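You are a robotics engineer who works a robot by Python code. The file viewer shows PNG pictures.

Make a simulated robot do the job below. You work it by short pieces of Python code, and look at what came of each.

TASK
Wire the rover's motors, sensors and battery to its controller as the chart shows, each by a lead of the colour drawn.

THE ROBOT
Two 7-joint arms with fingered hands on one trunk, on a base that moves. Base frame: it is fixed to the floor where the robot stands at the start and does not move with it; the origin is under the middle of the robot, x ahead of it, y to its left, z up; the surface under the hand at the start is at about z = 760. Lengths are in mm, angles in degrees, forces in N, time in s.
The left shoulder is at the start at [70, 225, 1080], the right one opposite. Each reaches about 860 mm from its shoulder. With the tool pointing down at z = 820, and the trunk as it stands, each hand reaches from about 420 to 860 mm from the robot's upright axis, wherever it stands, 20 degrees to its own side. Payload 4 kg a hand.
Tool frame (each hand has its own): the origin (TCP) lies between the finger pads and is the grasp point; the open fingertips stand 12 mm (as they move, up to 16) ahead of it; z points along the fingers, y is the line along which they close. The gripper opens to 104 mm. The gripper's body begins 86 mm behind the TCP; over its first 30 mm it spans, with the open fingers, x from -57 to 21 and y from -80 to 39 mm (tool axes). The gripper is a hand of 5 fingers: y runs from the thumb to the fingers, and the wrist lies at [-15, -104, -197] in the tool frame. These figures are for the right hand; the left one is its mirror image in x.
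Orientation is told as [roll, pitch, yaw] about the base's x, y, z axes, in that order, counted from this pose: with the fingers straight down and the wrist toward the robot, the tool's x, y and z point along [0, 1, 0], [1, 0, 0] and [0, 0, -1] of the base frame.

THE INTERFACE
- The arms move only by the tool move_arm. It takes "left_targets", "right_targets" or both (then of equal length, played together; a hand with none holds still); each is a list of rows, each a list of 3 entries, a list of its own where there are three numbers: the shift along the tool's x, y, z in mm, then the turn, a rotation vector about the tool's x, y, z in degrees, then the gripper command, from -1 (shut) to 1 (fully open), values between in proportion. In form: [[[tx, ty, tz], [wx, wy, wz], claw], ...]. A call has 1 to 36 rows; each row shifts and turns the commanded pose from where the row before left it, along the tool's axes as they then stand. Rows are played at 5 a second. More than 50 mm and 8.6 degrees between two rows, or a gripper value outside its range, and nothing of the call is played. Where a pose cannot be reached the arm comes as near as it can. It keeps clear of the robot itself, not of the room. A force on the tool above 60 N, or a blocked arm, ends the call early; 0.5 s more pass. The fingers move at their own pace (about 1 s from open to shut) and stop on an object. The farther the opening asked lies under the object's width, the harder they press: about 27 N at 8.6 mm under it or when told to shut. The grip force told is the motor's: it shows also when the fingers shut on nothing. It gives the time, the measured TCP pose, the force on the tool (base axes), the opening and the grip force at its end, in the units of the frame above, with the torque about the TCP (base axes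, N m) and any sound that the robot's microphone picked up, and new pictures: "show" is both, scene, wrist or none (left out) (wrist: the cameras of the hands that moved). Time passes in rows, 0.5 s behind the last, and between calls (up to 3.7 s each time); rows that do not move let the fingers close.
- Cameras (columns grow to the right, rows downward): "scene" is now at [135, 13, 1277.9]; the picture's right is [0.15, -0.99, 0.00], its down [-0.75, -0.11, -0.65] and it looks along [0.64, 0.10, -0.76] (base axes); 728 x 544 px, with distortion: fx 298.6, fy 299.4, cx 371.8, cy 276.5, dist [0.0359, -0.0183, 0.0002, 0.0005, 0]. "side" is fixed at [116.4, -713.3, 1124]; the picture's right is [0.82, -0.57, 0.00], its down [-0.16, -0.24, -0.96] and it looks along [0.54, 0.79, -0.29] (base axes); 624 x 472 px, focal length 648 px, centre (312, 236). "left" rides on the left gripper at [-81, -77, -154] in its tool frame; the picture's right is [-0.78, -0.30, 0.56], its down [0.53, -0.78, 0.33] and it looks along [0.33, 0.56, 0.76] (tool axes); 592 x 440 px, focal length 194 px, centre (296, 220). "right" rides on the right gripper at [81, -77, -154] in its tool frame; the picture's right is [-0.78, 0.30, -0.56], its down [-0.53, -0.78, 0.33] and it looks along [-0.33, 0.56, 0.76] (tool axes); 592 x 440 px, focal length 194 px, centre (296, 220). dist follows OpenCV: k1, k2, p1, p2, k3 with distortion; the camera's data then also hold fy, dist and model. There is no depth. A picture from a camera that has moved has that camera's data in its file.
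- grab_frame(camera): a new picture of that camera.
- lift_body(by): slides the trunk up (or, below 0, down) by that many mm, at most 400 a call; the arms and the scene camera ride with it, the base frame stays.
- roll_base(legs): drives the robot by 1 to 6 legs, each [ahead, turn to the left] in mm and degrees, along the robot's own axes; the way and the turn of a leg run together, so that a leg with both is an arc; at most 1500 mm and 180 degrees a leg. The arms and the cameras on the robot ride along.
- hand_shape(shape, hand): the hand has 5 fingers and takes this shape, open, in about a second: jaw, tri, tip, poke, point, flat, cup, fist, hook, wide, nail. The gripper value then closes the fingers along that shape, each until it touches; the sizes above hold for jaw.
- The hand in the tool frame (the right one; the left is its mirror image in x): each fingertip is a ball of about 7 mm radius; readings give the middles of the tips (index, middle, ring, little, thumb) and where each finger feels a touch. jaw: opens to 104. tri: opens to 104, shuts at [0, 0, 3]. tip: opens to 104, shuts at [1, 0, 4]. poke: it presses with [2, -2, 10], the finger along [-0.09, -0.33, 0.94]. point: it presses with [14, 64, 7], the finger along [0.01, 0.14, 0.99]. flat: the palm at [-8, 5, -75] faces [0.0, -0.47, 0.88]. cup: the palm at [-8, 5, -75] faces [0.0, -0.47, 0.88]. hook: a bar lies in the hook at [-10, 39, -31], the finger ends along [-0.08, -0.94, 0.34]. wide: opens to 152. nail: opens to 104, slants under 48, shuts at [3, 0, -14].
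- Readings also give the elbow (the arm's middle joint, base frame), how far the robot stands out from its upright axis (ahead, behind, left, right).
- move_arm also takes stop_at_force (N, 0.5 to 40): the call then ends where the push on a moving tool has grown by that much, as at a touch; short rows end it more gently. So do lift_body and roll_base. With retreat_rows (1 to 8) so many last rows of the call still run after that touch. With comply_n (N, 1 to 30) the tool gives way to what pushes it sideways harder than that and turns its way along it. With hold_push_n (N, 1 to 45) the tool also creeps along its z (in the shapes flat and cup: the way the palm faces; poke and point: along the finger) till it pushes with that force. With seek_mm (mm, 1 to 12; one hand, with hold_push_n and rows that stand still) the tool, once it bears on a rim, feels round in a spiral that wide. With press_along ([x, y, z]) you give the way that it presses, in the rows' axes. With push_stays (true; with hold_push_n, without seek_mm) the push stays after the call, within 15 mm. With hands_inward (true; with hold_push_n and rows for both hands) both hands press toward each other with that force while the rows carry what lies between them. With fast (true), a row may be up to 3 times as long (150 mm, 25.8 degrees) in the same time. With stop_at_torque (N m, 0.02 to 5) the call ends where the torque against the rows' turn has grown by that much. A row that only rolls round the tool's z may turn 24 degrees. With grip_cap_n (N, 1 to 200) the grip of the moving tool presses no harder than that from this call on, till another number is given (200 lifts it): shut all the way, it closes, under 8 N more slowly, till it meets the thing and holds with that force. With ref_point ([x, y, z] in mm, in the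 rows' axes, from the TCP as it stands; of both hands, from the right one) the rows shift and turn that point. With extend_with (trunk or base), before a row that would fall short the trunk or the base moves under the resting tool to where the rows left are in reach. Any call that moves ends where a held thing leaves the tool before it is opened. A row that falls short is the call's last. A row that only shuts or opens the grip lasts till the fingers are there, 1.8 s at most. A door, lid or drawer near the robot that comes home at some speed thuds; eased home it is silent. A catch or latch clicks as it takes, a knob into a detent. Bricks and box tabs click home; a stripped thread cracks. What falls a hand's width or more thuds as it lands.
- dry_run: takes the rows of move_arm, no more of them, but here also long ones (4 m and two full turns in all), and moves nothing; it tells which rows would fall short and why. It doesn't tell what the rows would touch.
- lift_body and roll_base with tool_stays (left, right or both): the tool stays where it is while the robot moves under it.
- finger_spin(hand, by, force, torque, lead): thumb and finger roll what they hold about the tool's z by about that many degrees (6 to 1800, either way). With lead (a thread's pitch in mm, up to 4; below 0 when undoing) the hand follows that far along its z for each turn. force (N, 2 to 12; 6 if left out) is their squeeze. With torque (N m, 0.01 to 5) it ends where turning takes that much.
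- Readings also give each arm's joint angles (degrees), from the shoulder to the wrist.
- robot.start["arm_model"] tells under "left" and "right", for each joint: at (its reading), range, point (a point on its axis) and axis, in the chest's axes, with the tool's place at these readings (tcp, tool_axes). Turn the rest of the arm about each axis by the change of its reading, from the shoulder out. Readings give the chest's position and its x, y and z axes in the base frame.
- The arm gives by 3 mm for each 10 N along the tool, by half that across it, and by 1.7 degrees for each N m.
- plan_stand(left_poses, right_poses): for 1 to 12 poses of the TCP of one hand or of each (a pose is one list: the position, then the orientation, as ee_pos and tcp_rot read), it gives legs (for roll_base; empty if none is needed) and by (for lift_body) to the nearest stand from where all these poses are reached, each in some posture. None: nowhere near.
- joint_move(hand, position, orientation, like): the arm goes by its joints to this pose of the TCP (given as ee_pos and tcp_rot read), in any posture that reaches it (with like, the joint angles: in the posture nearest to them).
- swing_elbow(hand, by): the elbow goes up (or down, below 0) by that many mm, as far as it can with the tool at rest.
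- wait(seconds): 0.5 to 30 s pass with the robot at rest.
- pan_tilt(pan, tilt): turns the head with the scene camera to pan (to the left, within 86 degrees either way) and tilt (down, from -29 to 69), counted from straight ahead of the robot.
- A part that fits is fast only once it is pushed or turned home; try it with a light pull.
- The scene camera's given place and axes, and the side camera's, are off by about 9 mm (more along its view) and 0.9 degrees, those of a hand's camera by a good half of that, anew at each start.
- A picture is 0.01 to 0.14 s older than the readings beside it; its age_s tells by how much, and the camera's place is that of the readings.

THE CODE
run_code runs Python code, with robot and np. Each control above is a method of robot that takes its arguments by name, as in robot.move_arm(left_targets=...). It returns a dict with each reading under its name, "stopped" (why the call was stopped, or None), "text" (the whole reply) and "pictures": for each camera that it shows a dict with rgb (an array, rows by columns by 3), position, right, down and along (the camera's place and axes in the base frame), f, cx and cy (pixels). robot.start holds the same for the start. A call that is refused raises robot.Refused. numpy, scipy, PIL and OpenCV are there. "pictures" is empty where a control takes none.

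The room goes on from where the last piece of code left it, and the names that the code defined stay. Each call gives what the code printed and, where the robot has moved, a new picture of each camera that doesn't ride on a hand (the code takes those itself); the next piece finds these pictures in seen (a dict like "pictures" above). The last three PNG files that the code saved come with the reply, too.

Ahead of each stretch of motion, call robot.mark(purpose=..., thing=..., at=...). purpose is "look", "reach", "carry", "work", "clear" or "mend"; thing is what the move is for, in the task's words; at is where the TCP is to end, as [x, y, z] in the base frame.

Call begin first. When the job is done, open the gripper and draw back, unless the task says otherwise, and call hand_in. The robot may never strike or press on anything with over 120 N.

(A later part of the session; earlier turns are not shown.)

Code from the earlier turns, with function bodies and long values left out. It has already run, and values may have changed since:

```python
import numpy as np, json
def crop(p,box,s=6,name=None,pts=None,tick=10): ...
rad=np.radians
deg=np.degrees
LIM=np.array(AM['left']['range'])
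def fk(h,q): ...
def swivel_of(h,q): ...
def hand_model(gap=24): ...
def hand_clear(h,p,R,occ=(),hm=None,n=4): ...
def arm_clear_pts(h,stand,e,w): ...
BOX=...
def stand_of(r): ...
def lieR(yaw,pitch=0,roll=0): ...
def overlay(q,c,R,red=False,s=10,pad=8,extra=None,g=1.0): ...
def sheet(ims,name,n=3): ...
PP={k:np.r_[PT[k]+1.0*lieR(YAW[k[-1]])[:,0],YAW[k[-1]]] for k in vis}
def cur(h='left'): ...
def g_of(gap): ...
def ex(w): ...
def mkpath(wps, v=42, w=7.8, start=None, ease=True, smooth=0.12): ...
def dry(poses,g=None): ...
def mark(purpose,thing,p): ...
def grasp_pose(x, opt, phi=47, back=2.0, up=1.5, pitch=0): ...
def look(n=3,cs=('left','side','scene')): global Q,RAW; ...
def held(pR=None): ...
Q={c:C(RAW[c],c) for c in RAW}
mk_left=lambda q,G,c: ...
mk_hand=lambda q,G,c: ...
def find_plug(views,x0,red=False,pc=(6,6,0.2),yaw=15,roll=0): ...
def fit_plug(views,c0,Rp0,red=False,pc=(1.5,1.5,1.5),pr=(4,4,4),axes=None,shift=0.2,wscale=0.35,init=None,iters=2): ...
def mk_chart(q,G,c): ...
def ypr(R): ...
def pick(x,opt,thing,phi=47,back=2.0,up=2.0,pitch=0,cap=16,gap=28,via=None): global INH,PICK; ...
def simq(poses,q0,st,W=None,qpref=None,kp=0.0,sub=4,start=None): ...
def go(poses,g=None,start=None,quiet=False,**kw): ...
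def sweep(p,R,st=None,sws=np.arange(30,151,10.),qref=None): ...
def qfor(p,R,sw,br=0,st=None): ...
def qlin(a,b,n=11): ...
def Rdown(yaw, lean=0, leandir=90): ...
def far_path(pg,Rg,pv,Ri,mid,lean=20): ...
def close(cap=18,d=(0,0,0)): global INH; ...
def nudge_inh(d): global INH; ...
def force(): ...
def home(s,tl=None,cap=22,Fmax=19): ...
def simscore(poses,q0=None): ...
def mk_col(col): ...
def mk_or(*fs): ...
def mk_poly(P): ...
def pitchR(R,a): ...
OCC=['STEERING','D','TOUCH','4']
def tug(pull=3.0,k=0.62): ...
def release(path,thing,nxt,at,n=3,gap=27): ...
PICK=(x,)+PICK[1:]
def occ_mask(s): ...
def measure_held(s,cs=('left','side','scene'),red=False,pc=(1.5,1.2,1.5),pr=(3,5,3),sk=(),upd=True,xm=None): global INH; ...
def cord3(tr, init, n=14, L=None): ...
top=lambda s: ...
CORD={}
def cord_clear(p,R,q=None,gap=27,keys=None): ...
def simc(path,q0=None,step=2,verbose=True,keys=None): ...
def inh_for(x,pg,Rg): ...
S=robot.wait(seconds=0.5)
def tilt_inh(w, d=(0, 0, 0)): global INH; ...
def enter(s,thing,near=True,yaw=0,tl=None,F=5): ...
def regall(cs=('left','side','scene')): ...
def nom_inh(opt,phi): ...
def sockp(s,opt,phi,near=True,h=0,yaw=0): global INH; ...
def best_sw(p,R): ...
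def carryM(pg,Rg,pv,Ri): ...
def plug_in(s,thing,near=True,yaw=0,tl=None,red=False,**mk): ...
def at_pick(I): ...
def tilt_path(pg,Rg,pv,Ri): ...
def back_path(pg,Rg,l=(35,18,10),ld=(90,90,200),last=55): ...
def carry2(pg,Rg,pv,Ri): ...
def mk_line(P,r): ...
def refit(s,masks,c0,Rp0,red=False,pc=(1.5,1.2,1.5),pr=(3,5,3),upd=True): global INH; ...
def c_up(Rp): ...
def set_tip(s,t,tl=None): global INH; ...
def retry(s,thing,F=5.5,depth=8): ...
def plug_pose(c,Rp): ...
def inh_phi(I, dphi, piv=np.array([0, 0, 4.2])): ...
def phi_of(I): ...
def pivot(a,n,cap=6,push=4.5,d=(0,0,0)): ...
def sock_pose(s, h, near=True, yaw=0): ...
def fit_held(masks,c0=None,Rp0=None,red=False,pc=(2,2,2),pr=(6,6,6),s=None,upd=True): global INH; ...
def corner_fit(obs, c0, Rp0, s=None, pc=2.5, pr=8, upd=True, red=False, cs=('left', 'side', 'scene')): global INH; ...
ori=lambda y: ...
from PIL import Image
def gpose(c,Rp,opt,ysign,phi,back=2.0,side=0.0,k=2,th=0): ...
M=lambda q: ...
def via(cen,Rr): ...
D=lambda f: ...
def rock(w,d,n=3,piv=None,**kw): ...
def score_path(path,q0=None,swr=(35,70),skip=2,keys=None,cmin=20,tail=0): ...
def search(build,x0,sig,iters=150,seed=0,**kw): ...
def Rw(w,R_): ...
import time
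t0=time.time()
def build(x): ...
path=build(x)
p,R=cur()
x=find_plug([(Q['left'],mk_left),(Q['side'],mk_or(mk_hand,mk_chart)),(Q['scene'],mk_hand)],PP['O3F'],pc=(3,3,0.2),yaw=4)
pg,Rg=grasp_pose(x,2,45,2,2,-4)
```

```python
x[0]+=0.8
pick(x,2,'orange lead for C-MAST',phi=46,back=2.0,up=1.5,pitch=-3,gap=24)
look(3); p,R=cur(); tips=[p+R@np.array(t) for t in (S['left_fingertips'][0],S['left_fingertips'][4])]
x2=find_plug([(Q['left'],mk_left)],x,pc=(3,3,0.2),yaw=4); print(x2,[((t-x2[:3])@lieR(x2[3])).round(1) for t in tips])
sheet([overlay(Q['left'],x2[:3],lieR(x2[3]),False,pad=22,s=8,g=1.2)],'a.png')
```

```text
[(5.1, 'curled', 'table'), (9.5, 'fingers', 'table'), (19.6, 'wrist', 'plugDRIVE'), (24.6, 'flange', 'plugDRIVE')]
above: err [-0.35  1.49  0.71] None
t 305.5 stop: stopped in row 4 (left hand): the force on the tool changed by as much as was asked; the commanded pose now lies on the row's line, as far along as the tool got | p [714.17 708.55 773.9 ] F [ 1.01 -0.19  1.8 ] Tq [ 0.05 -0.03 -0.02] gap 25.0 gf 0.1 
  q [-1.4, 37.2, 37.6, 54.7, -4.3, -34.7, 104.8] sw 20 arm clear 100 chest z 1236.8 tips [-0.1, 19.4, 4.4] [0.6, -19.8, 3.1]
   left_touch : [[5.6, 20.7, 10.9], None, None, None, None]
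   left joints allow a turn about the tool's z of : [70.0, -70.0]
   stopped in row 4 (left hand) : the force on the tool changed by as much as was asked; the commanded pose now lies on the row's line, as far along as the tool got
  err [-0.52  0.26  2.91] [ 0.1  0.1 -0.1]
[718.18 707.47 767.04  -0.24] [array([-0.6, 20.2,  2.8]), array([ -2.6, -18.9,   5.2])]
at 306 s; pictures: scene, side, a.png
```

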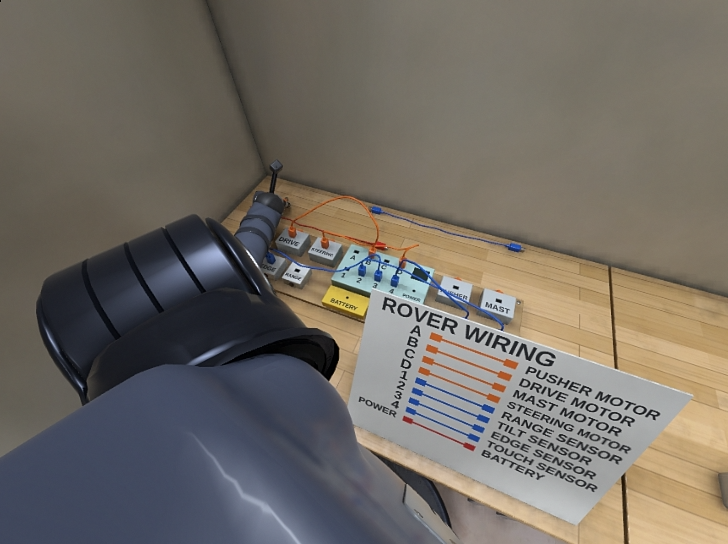

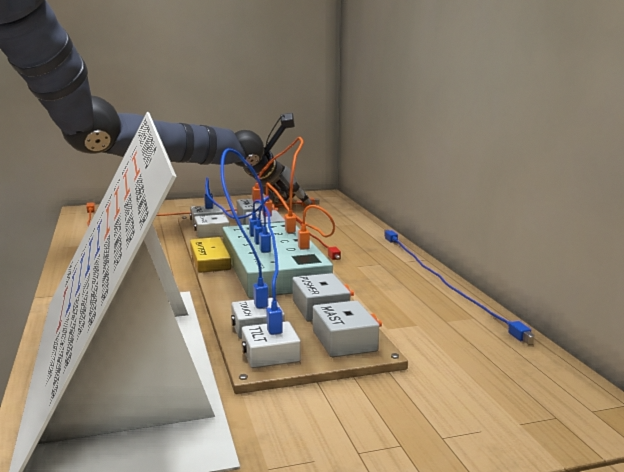

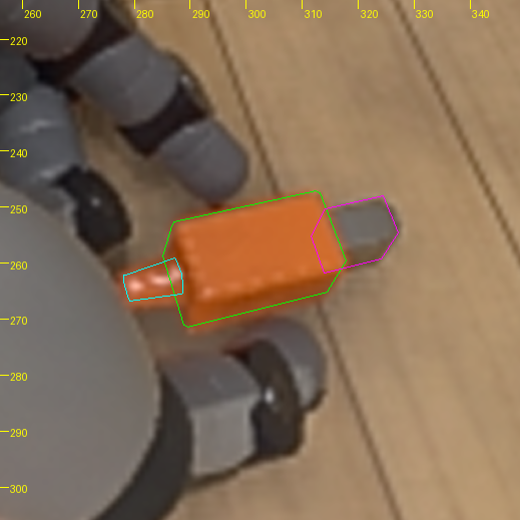

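```python
PICK=(np.r_[x2[:2],x2[2]+1.8,x2[3]],)+PICK[1:]
close(18,(-0.5,-0.4,1.0))
look(3); c0_,Rp0_=held(); c,Rp=fit_plug([(Q['left'],mk_left)],c0_,Rp0_,False,pc=(1.5,1.5,1.0),pr=(4,4,4)); p,R=cur(); INH=(R.T@(c-p),R.T@Rp); print(INH[0],phi_of(INH),ypr(Rp))
print([((p+R@np.array(t)-c)@Rp).round(1) for t in S['left_touch'] if t is not None])
sheet([overlay(Q['left'],c,Rp,False,pad=22,s=8,g=1.2)],'a.png')
crop(RAW['side'],(190,130,350,330),5,'b.png',tick=10)
crop(RAW['scene'],(255,185,515,335),5,'c.png',tick=10)
```

```text
t 306.6 stop: None | p [713.82 708.32 773.7 ] F [-0.22 -0.6  -0.3 ] Tq [-0.02  0.    0.01] gap 10.0 gf 17.8 
  q [-1.5, 37.2, 37.6, 54.9, -4.2, -34.9, 104.8] sw 20 arm clear 100 chest z 1236.8 tips [-1.7, 12.2, 4.4] [0.2, -12.5, 2.9]
   left_mean force : [0.0, -0.22, 0.46]
   left_touch : [[-1.4, 8.6, 4.0], None, None, None, [0.1, -8.0, 3.4]]
   right_mean force : [-0.06, -0.31, 0.06]
   left joints allow a turn about the tool's z of : [70.0, -70.0]
  err [ 0.15  0.18 -1.2 ] [0.  0.  0.1]
in hand [-0.45 -1.3   5.83]
[ 0.08 -2.06  5.03] -42.48739010441522 [-4.71  3.42 -2.47]
[array([-0.4, 10.7,  1.7]), array([-0.9, -6. ,  1.2])]
at 307 s; pictures: scene, side, a.png, b.png, c.png
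```

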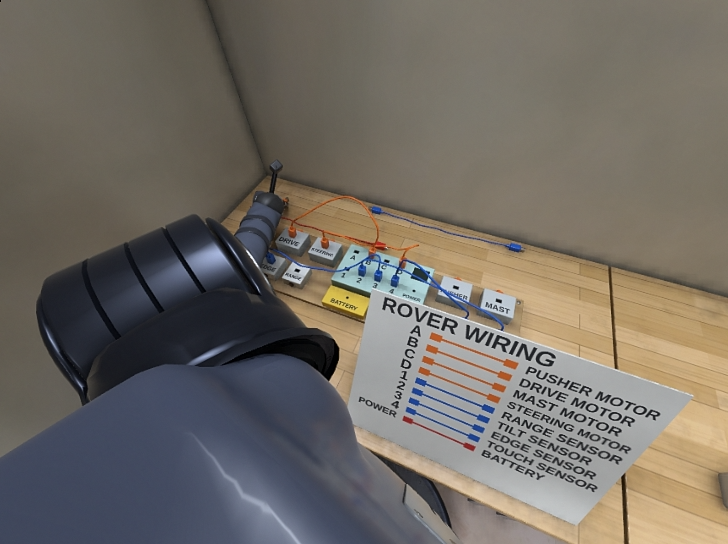

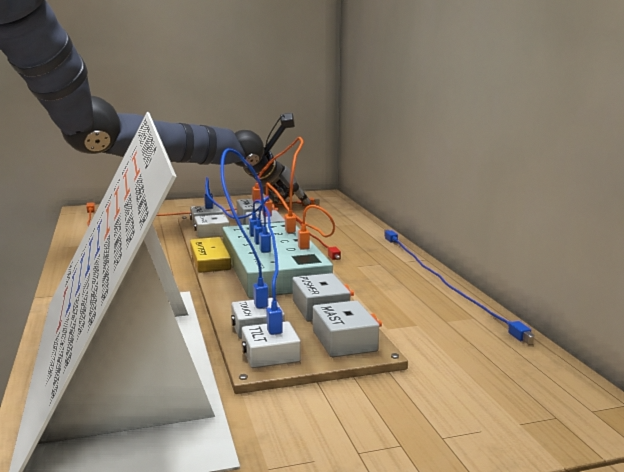

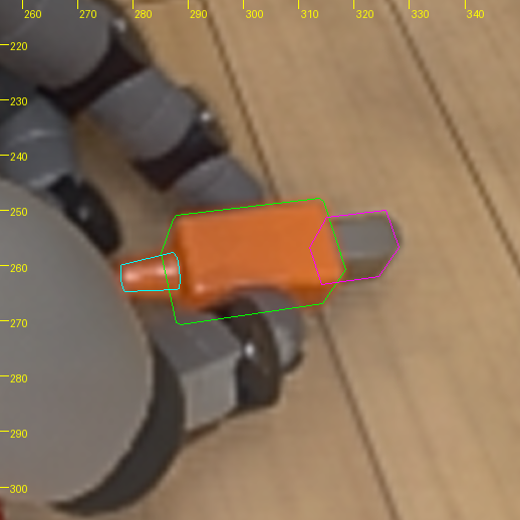

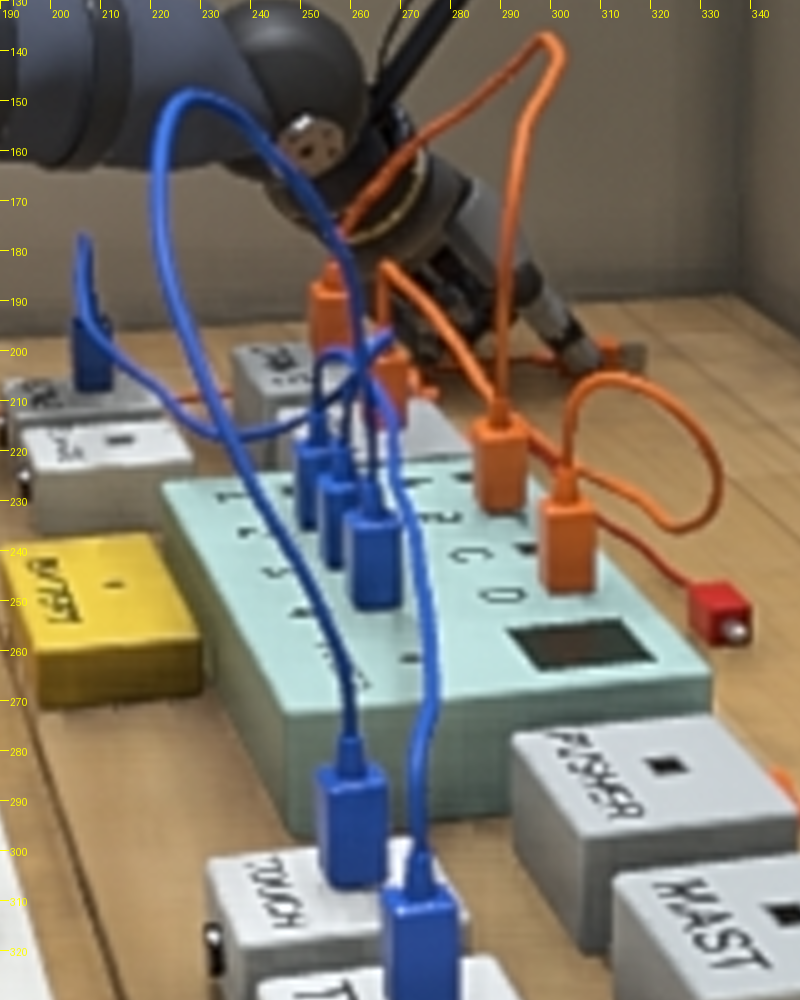

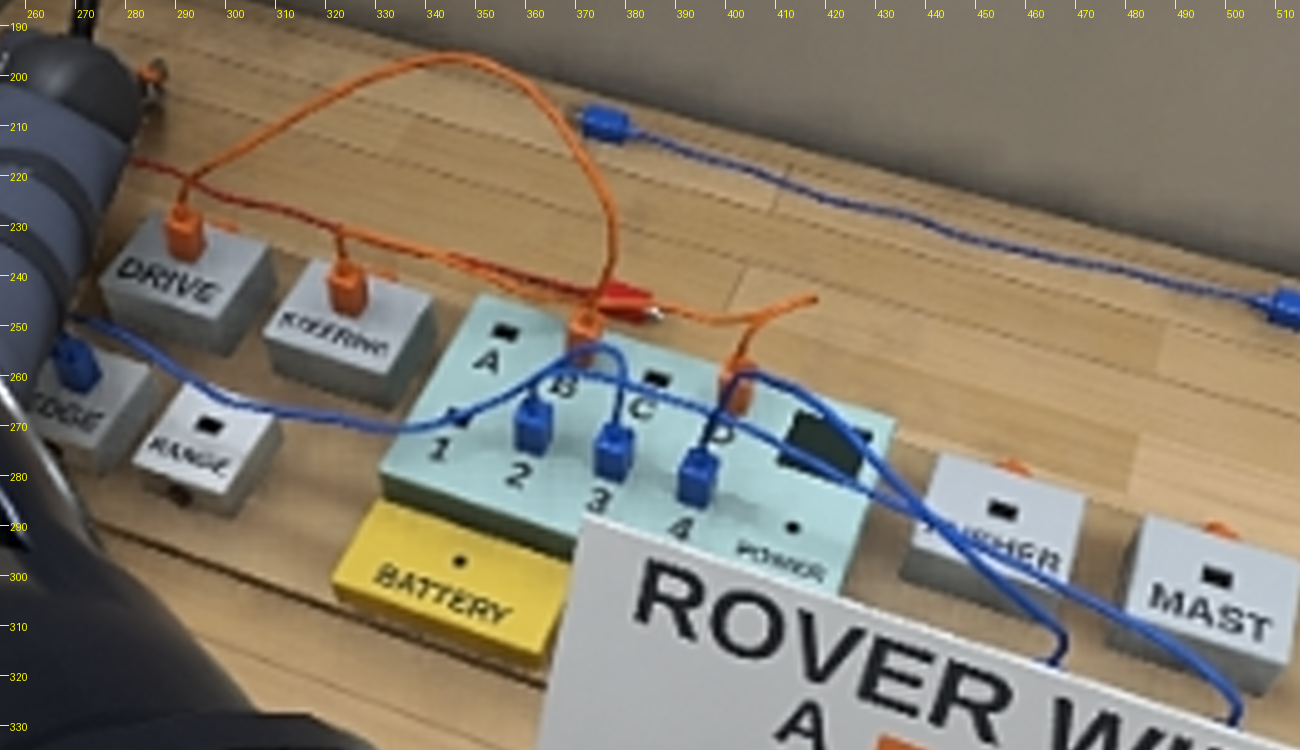

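```python
regall(('side','scene'))
t2=[(Q['side'],[(253.5,212),(253.7,204),(256,200.5),(260,200.5),(265,207),(268.5,215),(269.5,228),(273,243),(276,262),(276,274),(273.5,283),(273.5,298)]),
    (Q['scene'],[(361.5,264),(363,260),(368,259),(380,262),(395,267),(410,274),(430,283),(450,295),(470,304),(487,313),(499,322),(503,327)])]
CORD['2']=cord3(t2,CORD['2'],n=20); print(CORD['2'][::8].round())
t3=[(Q['side'],[(258,218),(259,208),(262,201),(267.5,196),(262,203),(255,209),(246,214),(236,217),(228,215),(219,205),(211,198),(207,192),(206.5,177)]),
    (Q['scene'],[(378,269),(378.5,260),(376,255),(372,254.5),(365,258),(357,263),(347,268),(338,270.5),(325,269.5),(312,267.5),(300,264.5),(290,258.5),(280,251),(271,248)])]
CORD['3']=cord3(t3,CORD['3'],n=20); print(CORD['3'][::8].round())
tD=[(Q['side'],[(303.5,220),(304.5,210),(309,205.5),(317,205.5),(327,212),(333,223),(331,232),(325,235.5),(317,230),(307,224),(297,219),(287,208),(278,194),(271,185),(266.5,182.5),(266.5,192)]),
    (Q['scene'],[(403.5,255),(406,249.5),(412,246),(418,244.5),(408,247.5),(398,249),(390,247.5),(372,245),(360,243.5),(345,238),(332,233),(323,230.5),(323,235)])]
CORD['D']=cord3(tD,CORD['D'],n=20); print(CORD['D'][::8].round())
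for near in (True,False):
    for h in (0,24):
        ps,Rs=sock_pose('C',h,near); print(near,h,best_sw(ps,Rs),hand_clear('left',ps,Rs,OCC,hand_model(12),2),cord_clear(ps,Rs,qfor(ps,Rs,70),12))
```

```text
cord length 374 cost 1.6
[[528. 352. 849.]
 [529. 342. 871.]
 [528. 319. 880.]
 [529. 294. 882.]
 [531. 270. 876.]
 [529. 245. 873.]
 [524. 221. 873.]
 [520. 196. 876.]
 [515. 172. 873.]
 [513. 148. 866.]
 [509. 123. 863.]
 [506.  98. 864.]
 [500.  74. 864.]
 [495.  49. 862.]
 [487.  27. 856.]]
cord length 371 cost 3.3
[[528. 310. 849.]
 [533. 310. 875.]
 [544. 325. 881.]
 [537. 345. 867.]
 [529. 361. 851.]
 [516. 379. 839.]
 [504. 399. 832.]
 [493. 421. 833.]
 [486. 443. 842.]
 [476. 465. 848.]
 [471. 488. 855.]
 [472. 511. 864.]
 [477. 534. 872.]
 [480. 558. 870.]
 [482. 577. 855.]]
cord length 391 cost 5.7
[[588. 268. 849.]
 [582. 265. 868.]
 [597. 253. 883.]
 [615. 241. 875.]
 [628. 248. 854.]
 [631. 265. 835.]
 [628. 287. 823.]
 [622. 312. 825.]
 [611. 335. 830.]
 [600. 357. 840.]
 [587. 378. 849.]
 [582. 400. 863.]
 [575. 424. 870.]
 [574. 450. 874.]
 [576. 475. 868.]]
True 0 (40, 120) [(5.4, 'fingers', 'plugD'), (7.7, 'tips', 'ctl')] [(-40, '4', 'wrist'), (-8, 'D', 'palm'), (-4, '2', 'cam'), (22, 'B', 'curled'), (37, '3', 'curled')]
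True 24 (50, 120) [(20.5, 'fingers', 'plugD'), (23.2, 'tips', 'plugD')] [(-27, '4', 'wrist'), (8, 'D', 'fingers'), (20, '2', 'cam'), (22, 'B', 'curled'), (33, '3', 'fingers')]
False 0 (60, 130) [(5.2, 'fingers', 'plugB'), (7.7, 'tips', 'ctl')] [(-12, 'B', 'palm'), (5, 'D', 'fingers'), (7, '3', 'curled'), (18, '2', 'curled'), (54, '4', 'curled')]
False 24 (60, 120) [(20.4, 'fingers', 'plugB'), (23.1, 'tips', 'plugB')] [(-16, 'B', 'palm'), (4, '3', 'curled'), (19, '2', 'curled'), (23, 'D', 'tips'), (53, '4', 'tips')]
at 307 s; pictures: none, as the robot has not moved
```

```python
print({k:(np.round(v[0]),np.round(v[1])) for k,v in BOX.items() if k in ('board','RANGE_m','EDGE_m','ctl','BAT','BATTERY_m')}, list(BOX))
p,R=cur(); pv,Ri=sock_pose('C',26,True)
def build(x): return mkpath([(p+[-8,0,45],R),(x[0:3],Rw(x[3:6],Rdown(55,30,190))),(x[6:9],Rw(x[9:12],Rdown(15,25,230))),(x[12:15],Rw(x[15:18],Ri)),(pv+[0,-2,42],Ri),(pv,Ri)],v=36,w=7.8)
x=search(build,[640,670,900,0,0,0,530,510,935,0,0,0,555,340,935,0,0,0],[20,15,15,8,8,8,15,30,8,10,10,10,8,10,6,4,4,4],iters=110,swr=(50,85),tail=4,skip=3,cmin=15)
path=build(x); qs=simc(path,step=2)
```

```text
{'board': (array([528., 304., 760.]), array([ 99., 336.,  10.])), 'ctl': (array([548., 303., 781.]), array([ 61., 113.,  31.])), 'EDGE_m': (array([480., 589., 775.]), array([28., 26., 25.])), 'RANGE_m': (array([480., 514., 775.]), array([28., 26., 25.]))} ['table', 'board', 'ctl', 'bat', 'DRIVE_m', 'STEERING_m', 'PUSHER_m', 'MAST_m', 'EDGE_m', 'RANGE_m', 'TOUCH_m', 'TILT_m', 'RR']
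(np.float64(48.180543902794895), {'n': 22, 'jm': 1, 'sw': 61, 'room': 19, 'body': 98, 'cord': 15, 'hand': 54.1, 'dq': 15}) [571. 660. 901.  -5.  -6. -16. 545. 471. 928.  -2.   6.  17. 555. 343. 930. -19.   0.  -4.]
n=22 room 19@21 body 98 joint 1(j6)@19 hand (24.0, 'fingers', 'plugD')@21 max dq 15 end sw 61 [  19.   46.  -44.  110.   -8. -109.   49.]
cords (-25, '4', 'wrist') @ 21
  0 [711. 708. 796.] sw 21 [ -4.  37.  39.  61.  -2. -39. 104.] (29.8, 'curled', 'table') (34, 'B', 'wrist')
  2 [686. 706. 843.] sw 31 [-17.  38.  42.  76.   6. -41.  97.] (80.8, 'palm', 'lwall') (74, '3', 'forearm')
  4 [633. 693. 873.] sw 44 [-36.  37.  47.  90.  12. -36.  90.] (81.6, 'palm', 'lwall') (89, '3', 'wrist')
  6 [584. 672. 894.] sw 56 [-52.  34.  51. 100.  15. -26.  84.] (79.6, 'tips', 'plugDRIVE') (79, 'B', 'tips')
  8 [563. 640. 908.] sw 62 [-60.  35.  52. 110.  13. -32.  80.] (68.1, 'tips', 'plugDRIVE') (68, 'B', 'tips')
  10 [552. 571. 920.] sw 63 [-59.  41.  46. 124.   7. -59.  78.] (69.9, 'tips', 'plugDRIVE') (50, 'B', 'tips')
  12 [546. 491. 927.] sw 69 [-49.  58.  29. 132.   6. -90.  81.] (79.3, 'tips', 'plugSTEERING') (35, 'B', 'tips')
  14 [547. 424. 929.] sw 78 [-32.  73.   7. 134.  12. -98.  82.] (64.7, 'wrist', 'chart') (42, 'B', 'fingers')
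  16 [552. 363. 930.] sw 73 [ -7.  70. -14. 134.  14. -99.  68.] (54.1, 'wrist', 'chart') (15, 'B', 'fingers')
  18 [572. 318. 921.] sw 63 [  14.   56.  -32.  126.    4. -110.   51.] (52.9, 'wrist', 'chart') (9, 'B', 'tips')
  20 [589. 305. 875.] sw 61 [  21.   47.  -43.  112.   -7. -112.   48.] (36.3, 'fingers', 'plugD') (-7, '4', 'flange')
  21 [589. 306. 856.] sw 61 [  19.   46.  -44.  110.   -8. -109.   49.] (24.0, 'fingers', 'plugD') (-25, '4', 'wrist')
at 307 s; pictures: none, as the robot has not moved
```

```python
ps,Rs=sock_pose('C',0,True); sweep(ps,Rs,sws=np.arange(40,131,10.))
ps,Rs=sock_pose('C',0,False); sweep(ps,Rs,sws=np.arange(40,131,10.))
```

```text
sw 40 room 7 body 83 [   6.   31.  -24.  106.  -26. -101.   34.] [ 154.  101. -146.]
  sw 50 room 17 body 97 [  11.   38.  -33.  106.  -18. -104.   42.] [ 162.  104. -138.]
  sw 60 room 22 body 108 [  17.   44.  -44.  106.  -11. -106.   50.] [ 169.  106. -130.]
  sw 70 room 27 body 117 [  26.   49.  -56.  106.   -2. -107.   59.] [ 178.  107. -121.]
  sw 80 room 34 body 123 [  37.   53.  -71.  106.    6. -107.   67.] [-174.  107. -113.]
  sw 90 room 41 body 126 [  50.   54.  -88.  106.   14. -105.   76.] [-166.  105. -104.]
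  sw 100 room 48 body 128 [  63.   53. -105.  106.   21. -103.   84.] [-159.  103.  -96.]
  sw 110 room 52 body 126 [  75.   50. -120.  106.   29.  -99.   92.] [-151.   99.  -88.]
  sw 120 room 55 body 123 [  84.   46. -133.  106.   35.  -95.   99.] [-145.   95.  -81.]
  sw 130 room 55 body 118 [  91.   40. -144.  106.   41.  -90.  105.] [-139.   90.  -75.]
  sw 40 room 87 body 114 [  25.   45.   -9.   52.   90. -118. -176.] [-90. 118.   4.]
  sw 50 room 87 body 120 [  27.   49.  -19.   52.   99. -114. -177.] [-81. 114.   3.]
  sw 60 room 87 body 125 [  30.   53.  -31.   52.  108. -109. -178.] [-72. 109.   2.]
  sw 70 room 87 body 130 [  34.   57.  -43.   52.  116. -105. -179.] [-64. 105.   1.]
  sw 80 room 87 body 133 [  41.   59.  -58.   52.  124. -101.  178.] [-56. 101.  -2.]
  sw 90 room 87 body 135 [ 48.  61. -74.  52. 133. -98. 175.] [-47.  98.  -5.]
  sw 100 room 87 body 137 [ 57.  62. -90.  52. 141. -94. 172.] [-39.  94.  -8.]
  sw 110 room 87 body 137 [  66.   61. -107.   52.  150.  -92.  168.] [-30.  92. -12.]
  sw 120 room 87 body 136 [  74.   59. -123.   52.  159.  -90.  164.] [-21.  90. -16.]
  sw 130 room 87 body 134 [  80.   57. -137.   52.  168.  -89.  160.] [-12.  89. -20.]
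at 307 s; pictures: none, as the robot has not moved
```

```python
def build(x): return mkpath([(p+[-8,0,45],R),(x[0:3],Rw(x[3:6],Rdown(55,30,190))),(x[6:9],Rw(x[9:12],Rdown(15,25,230))),(x[12:15],Rw(x[15:18],Ri)),(pv+[-3,-5,42],Ri),(pv,Ri)],v=33,w=7.5)
x=search(build,[571,660,905,-5,-6,-16,535,471,935,-2,6,17,552,335,930,-19,0,-4],[20,15,15,10,10,10,15,30,8,12,12,12,8,10,6,6,6,6],iters=170,swr=(78,90),tail=4,skip=3,cmin=15,seed=2)
path=build(x); qs=simc(path,step=2)
```

```text
(np.float64(57.95455082224544), {'n': 25, 'jm': 0, 'sw': 65, 'room': 22, 'body': 102, 'cord': 18, 'hand': 55.9, 'dq': 14}) [588. 656. 957. -11.  -7. -10. 551. 473. 937.  -5.   3.  11. 538. 325. 926. -36.   1.   3.]
n=25 room 22@24 body 101 joint 0(j6)@22 hand (24.0, 'fingers', 'plugD')@24 max dq 13 end sw 65 [  22.   48.  -48.  110.   -5. -110.   52.]
cords (-25, '4', 'wrist') @ 24
  0 [712. 708. 792.] sw 21 [ -4.  37.  39.  60.  -2. -38. 104.] (26.5, 'curled', 'table') (32, 'B', 'wrist')
  2 [689. 705. 854.] sw 30 [-17.  39.  43.  77.   7. -44.  97.] (82.2, 'palm', 'lwall') (82, '3', 'forearm')
  4 [640. 689. 916.] sw 41 [-36.  38.  52.  95.  18. -44.  88.] (86.0, 'palm', 'lwall') (118, 'B', 'tips')
  6 [596. 664. 954.] sw 52 [-52.  36.  59. 107.  26. -38.  80.] (101.5, 'palm', 'lwall') (111, 'B', 'tips')
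  8 [576. 628. 955.] sw 57 [-58.  36.  58. 115.  23. -43.  76.] (101.0, 'tips', 'plugDRIVE') (89, 'B', 'tips')
  10 [564. 568. 948.] sw 60 [-58.  41.  51. 125.  13. -59.  75.] (92.1, 'tips', 'plugDRIVE') (57, 'B', 'tips')
  12 [554. 499. 939.] sw 66 [-54.  52.  38. 133.   6. -79.  77.] (86.8, 'tips', 'plugSTEERING') (35, 'B', 'tips')
  14 [546. 429. 934.] sw 72 [-46.  64.  25. 136.  11. -88.  79.] (86.1, 'cam', 'chart') (45, 'B', 'fingers')
  16 [539. 353. 930.] sw 80 [-26.  76.   3. 137.  22. -88.  84.] (68.8, 'wrist', 'chart') (25, 'B', 'fingers')
  18 [540. 320. 924.] sw 72 [ -3.  70. -15. 135.  23. -94.  73.] (63.9, 'wrist', 'chart') (23, 'B', 'tips')
  20 [564. 307. 915.] sw 64 [  16.   57.  -33.  127.   10. -109.   59.] (55.9, 'wrist', 'chart') (18, 'B', 'tips')
  22 [586. 301. 899.] sw 64 [  25.   50.  -46.  116.   -2. -115.   50.] (50.4, 'wrist', 'chart') (11, '4', 'flange')
  24 [589. 306. 856.] sw 65 [  22.   48.  -48.  110.   -5. -110.   52.] (24.0, 'fingers', 'plugD') (-25, '4', 'wrist')
  24 [589. 306. 856.] sw 65 [  22.   48.  -48.  110.   -5. -110.   52.] (24.0, 'fingers', 'plugD') (-25, '4', 'wrist')
at 307 s; pictures: none, as the robot has not moved
```

```python
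path=mkpath([(p+[-8,0,45],R),((600,660,925),Rw((-8,-7,-10),Rdown(55,30,190))),((545,473,935),Rw((-5,3,11),Rdown(15,25,230))),((548,325,928),Rw((-28,0,3),Ri)),(pv+[-4,-6,42],Rw((-13,0,0),Ri)),(pv+[0,0,8],Rw((-1,0,0),Ri)),(pv,Ri)],v=33,w=7.2)
qs=simc(path,step=3)
r=dry(path); 
```

```text
n=23 room 20@22 body 103 joint 5(j6)@21 hand (24.0, 'fingers', 'plugD')@22 max dq 20 end sw 63 [  21.   48.  -46.  110.   -6. -110.   51.]
cords (-25, '4', 'wrist') @ 22
  0 [711. 708. 793.] sw 21 [ -4.  37.  39.  60.  -2. -39. 104.] (27.2, 'curled', 'table') (33, 'B', 'wrist')
  3 [672. 700. 871.] sw 35 [-24.  39.  45.  83.  10. -42.  94.] (82.0, 'palm', 'lwall') (90, '3', 'wrist')
  6 [610. 669. 921.] sw 51 [-48.  37.  53. 101.  18. -35.  83.] (95.1, 'tips', 'plugDRIVE') (94, 'B', 'tips')
  9 [572. 606. 931.] sw 59 [-57.  38.  52. 117.  13. -47.  77.] (72.9, 'tips', 'plugDRIVE') (60, 'B', 'tips')
  12 [547. 502. 935.] sw 65 [-55.  50.  38. 133.   5. -77.  76.] (86.1, 'tips', 'plugSTEERING') (38, 'B', 'tips')
  15 [546. 396. 933.] sw 77 [-34.  72.  11. 136.  15. -93.  81.] (69.5, 'wrist', 'chart') (39, 'B', 'fingers')
  18 [555. 315. 923.] sw 66 [   7.   62.  -23.  131.   16. -103.   65.] (62.0, 'wrist', 'chart') (14, 'B', 'tips')
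  21 [589. 306. 869.] sw 63 [  21.   49.  -44.  113.   -4. -110.   51.] (33.3, 'fingers', 'plugD') (-10, '4', 'flange')
  22 [589. 306. 856.] sw 63 [  21.   48.  -46.  110.   -6. -110.   51.] (24.0, 'fingers', 'plugD') (-25, '4', 'wrist')
every row is in reach
at 307 s; pictures: scene, side
```

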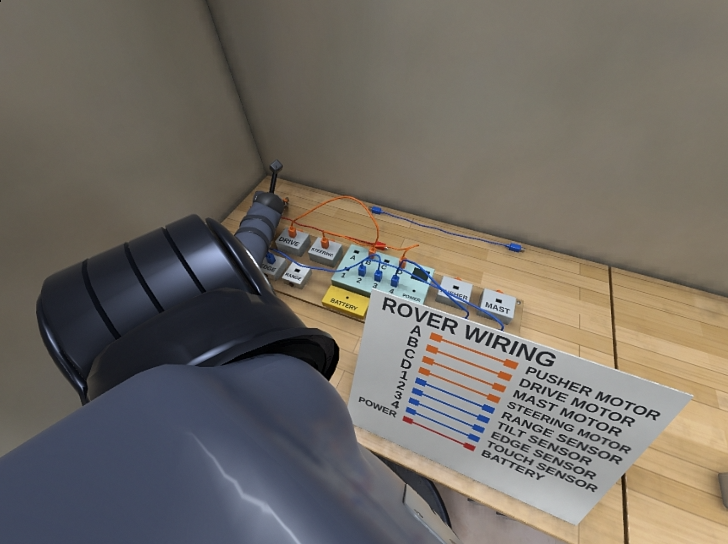

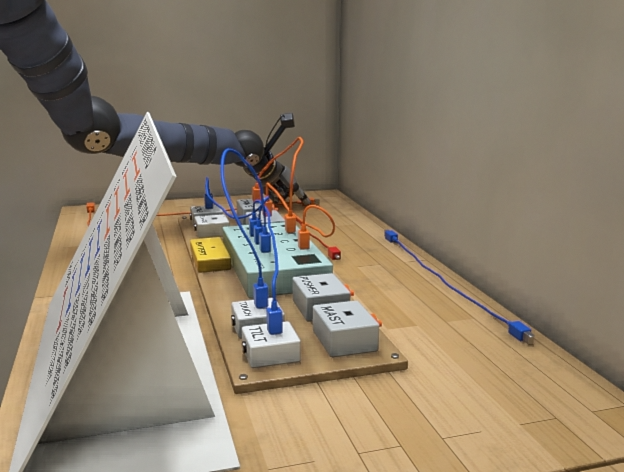

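```python
def build(x): return mkpath([(p+[-8,0,45],R),((610,670,960),Rw(x[0:3],Rdown(55,30,190))),((555,520,1005),Rw(x[3:6],Rdown(15,25,230))),((546,345,945),Rw(x[6:9],Ri)),(pv+[-4,-6,42],Rw((-13,0,0),Ri)),(pv+[0,0,8],Rw((-1,0,0),Ri)),(pv,Ri)],v=33,w=7.2)
x=search(build,[-8,-7,-10,-8,3,11,-30,0,3],[8]*9,iters=70,swr=(70,90),tail=4,skip=3,cmin=15,seed=3)
path=build(x); qs=simc(path,step=3); dry(path)
```

```text
(np.float64(60.48646439644953), {'n': 31, 'jm': 1, 'sw': 63, 'room': 20, 'body': 83, 'cord': 15, 'hand': 64.9, 'dq': 14}) [ -3. -11.  -8.   2. -27.  11. -25.  25. -13.]
n=31 room 20@30 body 83 joint 1(j4)@16 hand (24.0, 'fingers', 'plugD')@30 max dq 13 end sw 63 [  20.   47.  -45.  110.   -7. -110.   50.]
cords (-25, '4', 'wrist') @ 30
  0 [711. 708. 792.] sw 21 [ -4.  37.  39.  60.  -2. -38. 104.] (26.3, 'curled', 'table') (32, 'B', 'wrist')
  3 [678. 702. 878.] sw 33 [-22.  38.  45.  83.   5. -43.  96.] (82.8, 'palm', 'lwall') (90, '3', 'wrist')
  6 [623. 679. 946.] sw 47 [-44.  36.  54. 102.  10. -37.  87.] (95.8, 'palm', 'lwall') (121, 'B', 'tips')
  9 [583. 624. 984.] sw 47 [-49.  30.  53. 120.  -5. -45.  80.] (123.6, 'tips', 'plugDRIVE') (104, 'B', 'tips')
  12 [ 556.  529. 1005.] sw 43 [-44.  28.  36. 136. -31. -63.  71.] (114.3, 'cam', 'chart') (89, 'B', 'tips')
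  15 [ 551.  469. 1000.] sw 50 [-44.  39.  34. 143. -12. -76.  56.] (76.0, 'cam', 'chart') (76, 'B', 'tips')
  18 [548. 417. 984.] sw 56 [-38.  53.  32. 142.  13. -87.  48.] (71.1, 'cam', 'chart') (51, 'B', 'tips')
  21 [546. 373. 962.] sw 65 [-26.  67.  22. 134.  36. -90.  44.] (85.4, 'cam', 'chart') (31, 'B', 'tips')
  24 [549. 334. 938.] sw 70 [  3.  71. -10. 127.  43. -93.  45.] (79.4, 'tips', 'plugB') (15, 'B', 'tips')
  27 [582. 301. 905.] sw 62 [  17.   54.  -32.  122.    9. -106.   52.] (56.2, 'tips', 'plug3') (22, '3', 'tips')
  30 [589. 306. 856.] sw 63 [  20.   47.  -45.  110.   -7. -110.   50.] (24.0, 'fingers', 'plugD') (-25, '4', 'wrist')
  30 [589. 306. 856.] sw 63 [  20.   47.  -45.  110.   -7. -110.   50.] (24.0, 'fingers', 'plugD') (-25, '4', 'wrist')
every row is in reach
at 307 s; pictures: scene, side
```

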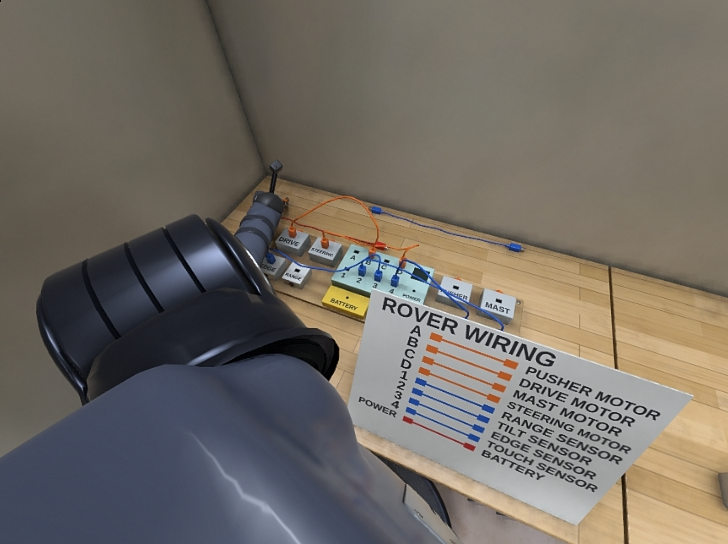

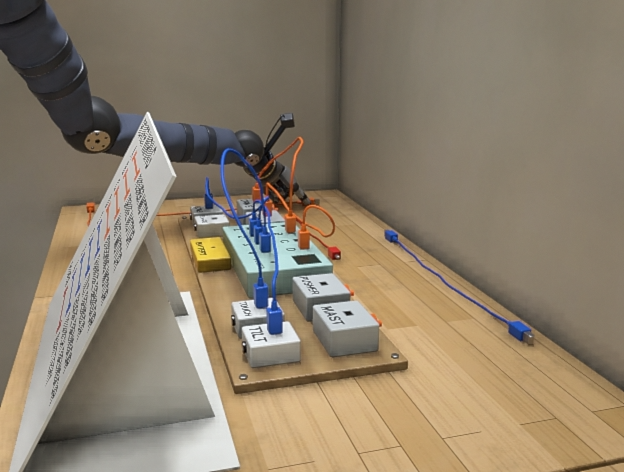

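```python
path=mkpath([(p+[-8,0,45],R),((620,665,935),Rw((-8,-7,-10),Rdown(55,30,190))),((572,550,980),Rw((-8,0,3),Rdown(25,25,220))),((550,430,948),Rw((-20,4,8),Rdown(5,33,255))),((548,328,928),Rw((-26,2,3),Ri)),(pv+[-4,-6,42],Rw((-13,0,0),Ri)),(pv+[0,0,8],Rw((-1,0,0),Ri)),(pv,Ri)],v=31,w=7.0)
qs=simc(path,step=2); dry(path)
```

```text
n=25 room 51@23 body 103 joint -20(j1)@24 hand (24.0, 'fingers', 'plugD')@24 max dq 11 end sw 127 [-86. 137.  38. 110.  41. -93. 102.]
cords (-25, '4', 'wrist') @ 24
  0 [712. 708. 791.] sw 21 [ -4.  37.  39.  60.  -2. -38. 104.] (25.5, 'curled', 'table') (31, 'B', 'wrist')
  2 [696. 707. 843.] sw 28 [-14.  39.  42.  73.   5. -43.  98.] (80.0, 'curled', 'table') (72, '3', 'forearm')
  4 [667. 695. 886.] sw 39 [-29.  40.  46.  86.  12. -41.  91.] (82.5, 'palm', 'lwall') (100, '3', 'wrist')
  6 [634. 677. 920.] sw 49 [-43.  40.  51.  97.  18. -36.  84.] (92.8, 'palm', 'lwall') (107, 'B', 'tips')
  8 [609. 651. 947.] sw 57 [-54.  40.  55. 106.  20. -38.  79.] (103.9, 'tips', 'plugDRIVE') (98, 'B', 'tips')
  10 [588. 602. 970.] sw 61 [-61.  43.  57. 119.  17. -51.  75.] (110.0, 'tips', 'plugDRIVE') (83, 'B', 'tips')
  12 [571. 546. 980.] sw 66 [-64.  49.  55. 130.  15. -66.  73.] (125.8, 'tips', 'plugDRIVE') (72, 'B', 'tips')
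  14 [558. 490. 967.] sw 71 [-65.  58.  52. 134.  20. -74.  71.] (113.3, 'tips', 'plugSTEERING') (50, 'B', 'tips')
  16 [550. 431. 948.] sw 80 [-63.  72.  45. 134.  28. -81.  74.] (101.0, 'cam', 'chart') (40, 'B', 'fingers')
  18 [548. 366. 938.] sw 94 [-63.  91.  37. 134.  31. -84.  88.] (79.5, 'tips', 'plug2') (21, 'B', 'fingers')
  20 [554. 318. 922.] sw 109 [-69. 111.  38. 131.  36. -85.  99.] (63.7, 'tips', 'plug3') (12, 'B', 'tips')
  22 [587. 302. 888.] sw 121 [-79. 129.  38. 118.  39. -89. 102.] (44.0, 'tips', 'plugD') (13, '4', 'flange')
  24 [589. 306. 856.] sw 127 [-86. 137.  38. 110.  41. -93. 102.] (24.0, 'fingers', 'plugD') (-25, '4', 'wrist')
  24 [589. 306. 856.] sw 127 [-86. 137.  38. 110.  41. -93. 102.] (24.0, 'fingers', 'plugD') (-25, '4', 'wrist')
every row is in reach
at 307 s; pictures: scene, side
```

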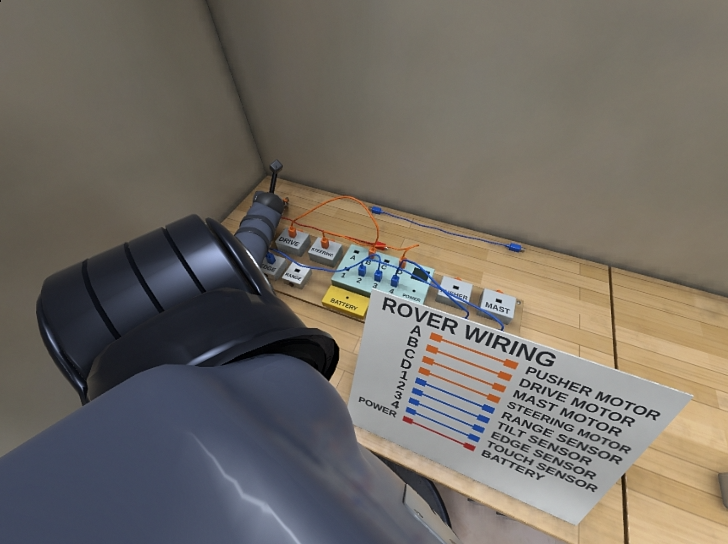

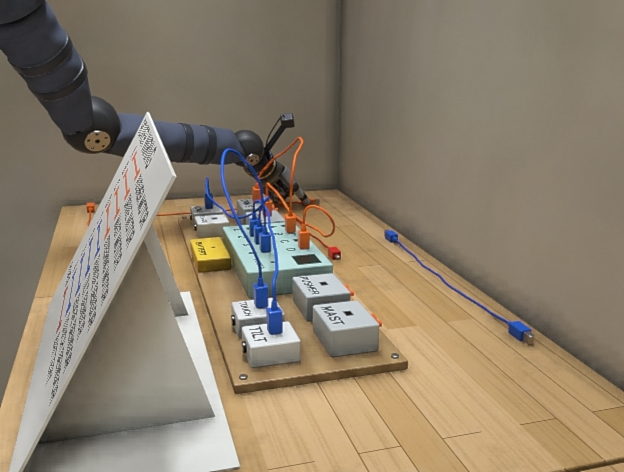

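```python
def mk(ay,ax3,az):
    return mkpath([(p+[-8,0,45],R),((620,665,935),Rw((-4,-7+ay*0.4,-10),Rdown(55,30,190))),((575,550,980),Rw((-2,ay,az),Rdown(25,25,220))),((552,430,948),Rw((ax3,ay*0.6,az+3),Rdown(5,33,255))),((548,328,928),Rw((-22,ay*0.1,3),Ri)),(pv+[-4,-6,42],Rw((-13,0,0),Ri)),(pv+[0,0,8],Rw((-1,0,0),Ri)),(pv,Ri)],v=31,w=7.0)
for ay in (-4,-8,-12):
  for ax3 in (-16,-8):
    for az in (-8,4):
        pth=mk(ay,ax3,az); qs=simq(pth,S['left_joint angles'],stand_of(S),sub=2); sws=[deg(swivel_of('left',q)) for q in qs]; jm=np.minimum(qs-LIM[:,0],LIM[:,1]-qs)
        print(ay,ax3,az,len(pth),'max sw',round(max(sws)),'end',round(sws[-1]),'margins',jm.min(0).round(),'max q2',qs[:,1].max().round())
```

```text
-4 -16 -8 26 max sw 129 end 129 margins [-19.   9.  91.   6. 122.  23.  68.] max q2 138.0
-4 -16 4 25 max sw 136 end 136 margins [-15.   4.  93.   7. 118.  27.  63.] max q2 143.0
-4 -8 -8 26 max sw 130 end 130 margins [-19.   8.  91.   6. 121.  24.  68.] max q2 139.0
-4 -8 4 25 max sw 136 end 136 margins [-15.   4.  93.   8. 118.  22.  64.] max q2 143.0
-8 -16 -8 26 max sw 133 end 133 margins [-17.   6.  93.   6. 119.  26.  65.] max q2 141.0
-8 -16 4 25 max sw 83 end 64 margins [ 10.  60.  94.   7. 146.   5.  68.] max q2 79.0
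-8 -8 -8 26 max sw 135 end 135 margins [-16.   5.  93.   6. 119.  27.  64.] max q2 142.0
-8 -8 4 25 max sw 81 end 62 margins [ 11.  60.  94.   7. 150.   5.  68.] max q2 76.0
-12 -16 -8 26 max sw 137 end 137 margins [-15.   3.  94.   5. 117.  28.  61.] max q2 144.0
-12 -16 4 25 max sw 72 end 61 margins [ 13.  58.  95.   6. 151.   5.  68.] max q2 69.0
-12 -8 -8 26 max sw 84 end 63 margins [  4.  58.  94.   5. 150.   5.  68.] max q2 79.0
-12 -8 4 25 max sw 69 end 59 margins [ 14.  58.  95.   7. 154.   6.  68.] max q2 65.0
at 307 s; pictures: none, as the robot has not moved
```

```python
path=mk(-12,-12,6); qs=simc(path,verbose=False)
mark('carry','orange lead for C-MAST',pv)
go(path[:-4],grip_cap_n=20)
look(1)
for k in ('scene','side','left'):
    Image.fromarray(np.clip(RAW[k]['rgb'],0,255).astype(np.uint8)).resize((RAW[k]['rgb'].shape[1]*2,RAW[k]['rgb'].shape[0]*2),Image.BICUBIC).save(k+'_now.png')
```

```text
n=25 room 17@24 body 100 joint 6(j6)@23 hand (24.0, 'fingers', 'plugD')@24 max dq 14 end sw 59 [  17.   45.  -41.  110.  -10. -109.   47.]
cords (-25, '4', 'wrist') @ 24
t 311.6 stop: None | p [554.68 318.01 922.9 ] F [ 0.51  0.06 -0.5 ] Tq [-0.03  0.01  0.  ] gap 8.4 gf 20.2 
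  q [3.4, 52.4, -17.0, 131.1, 5.4, -108.3, 53.5] sw 55 arm clear 43 chest z 1236.9 tips [-0.8, 11.9, 4.5] [0.8, -12.8, 3.3]
   left_touch : [[-0.8, 7.6, 4.1], None, None, None, [0.9, -7.9, 2.9]]
   left joints allow a turn about the tool's z of : [260.0, -10.0]
  err [ 1.91 -1.34 -0.05] [ 0.1  -0.21 -0.03]
at 312 s; pictures: scene, side, scene_now.png, side_now.png, left_now.png
```

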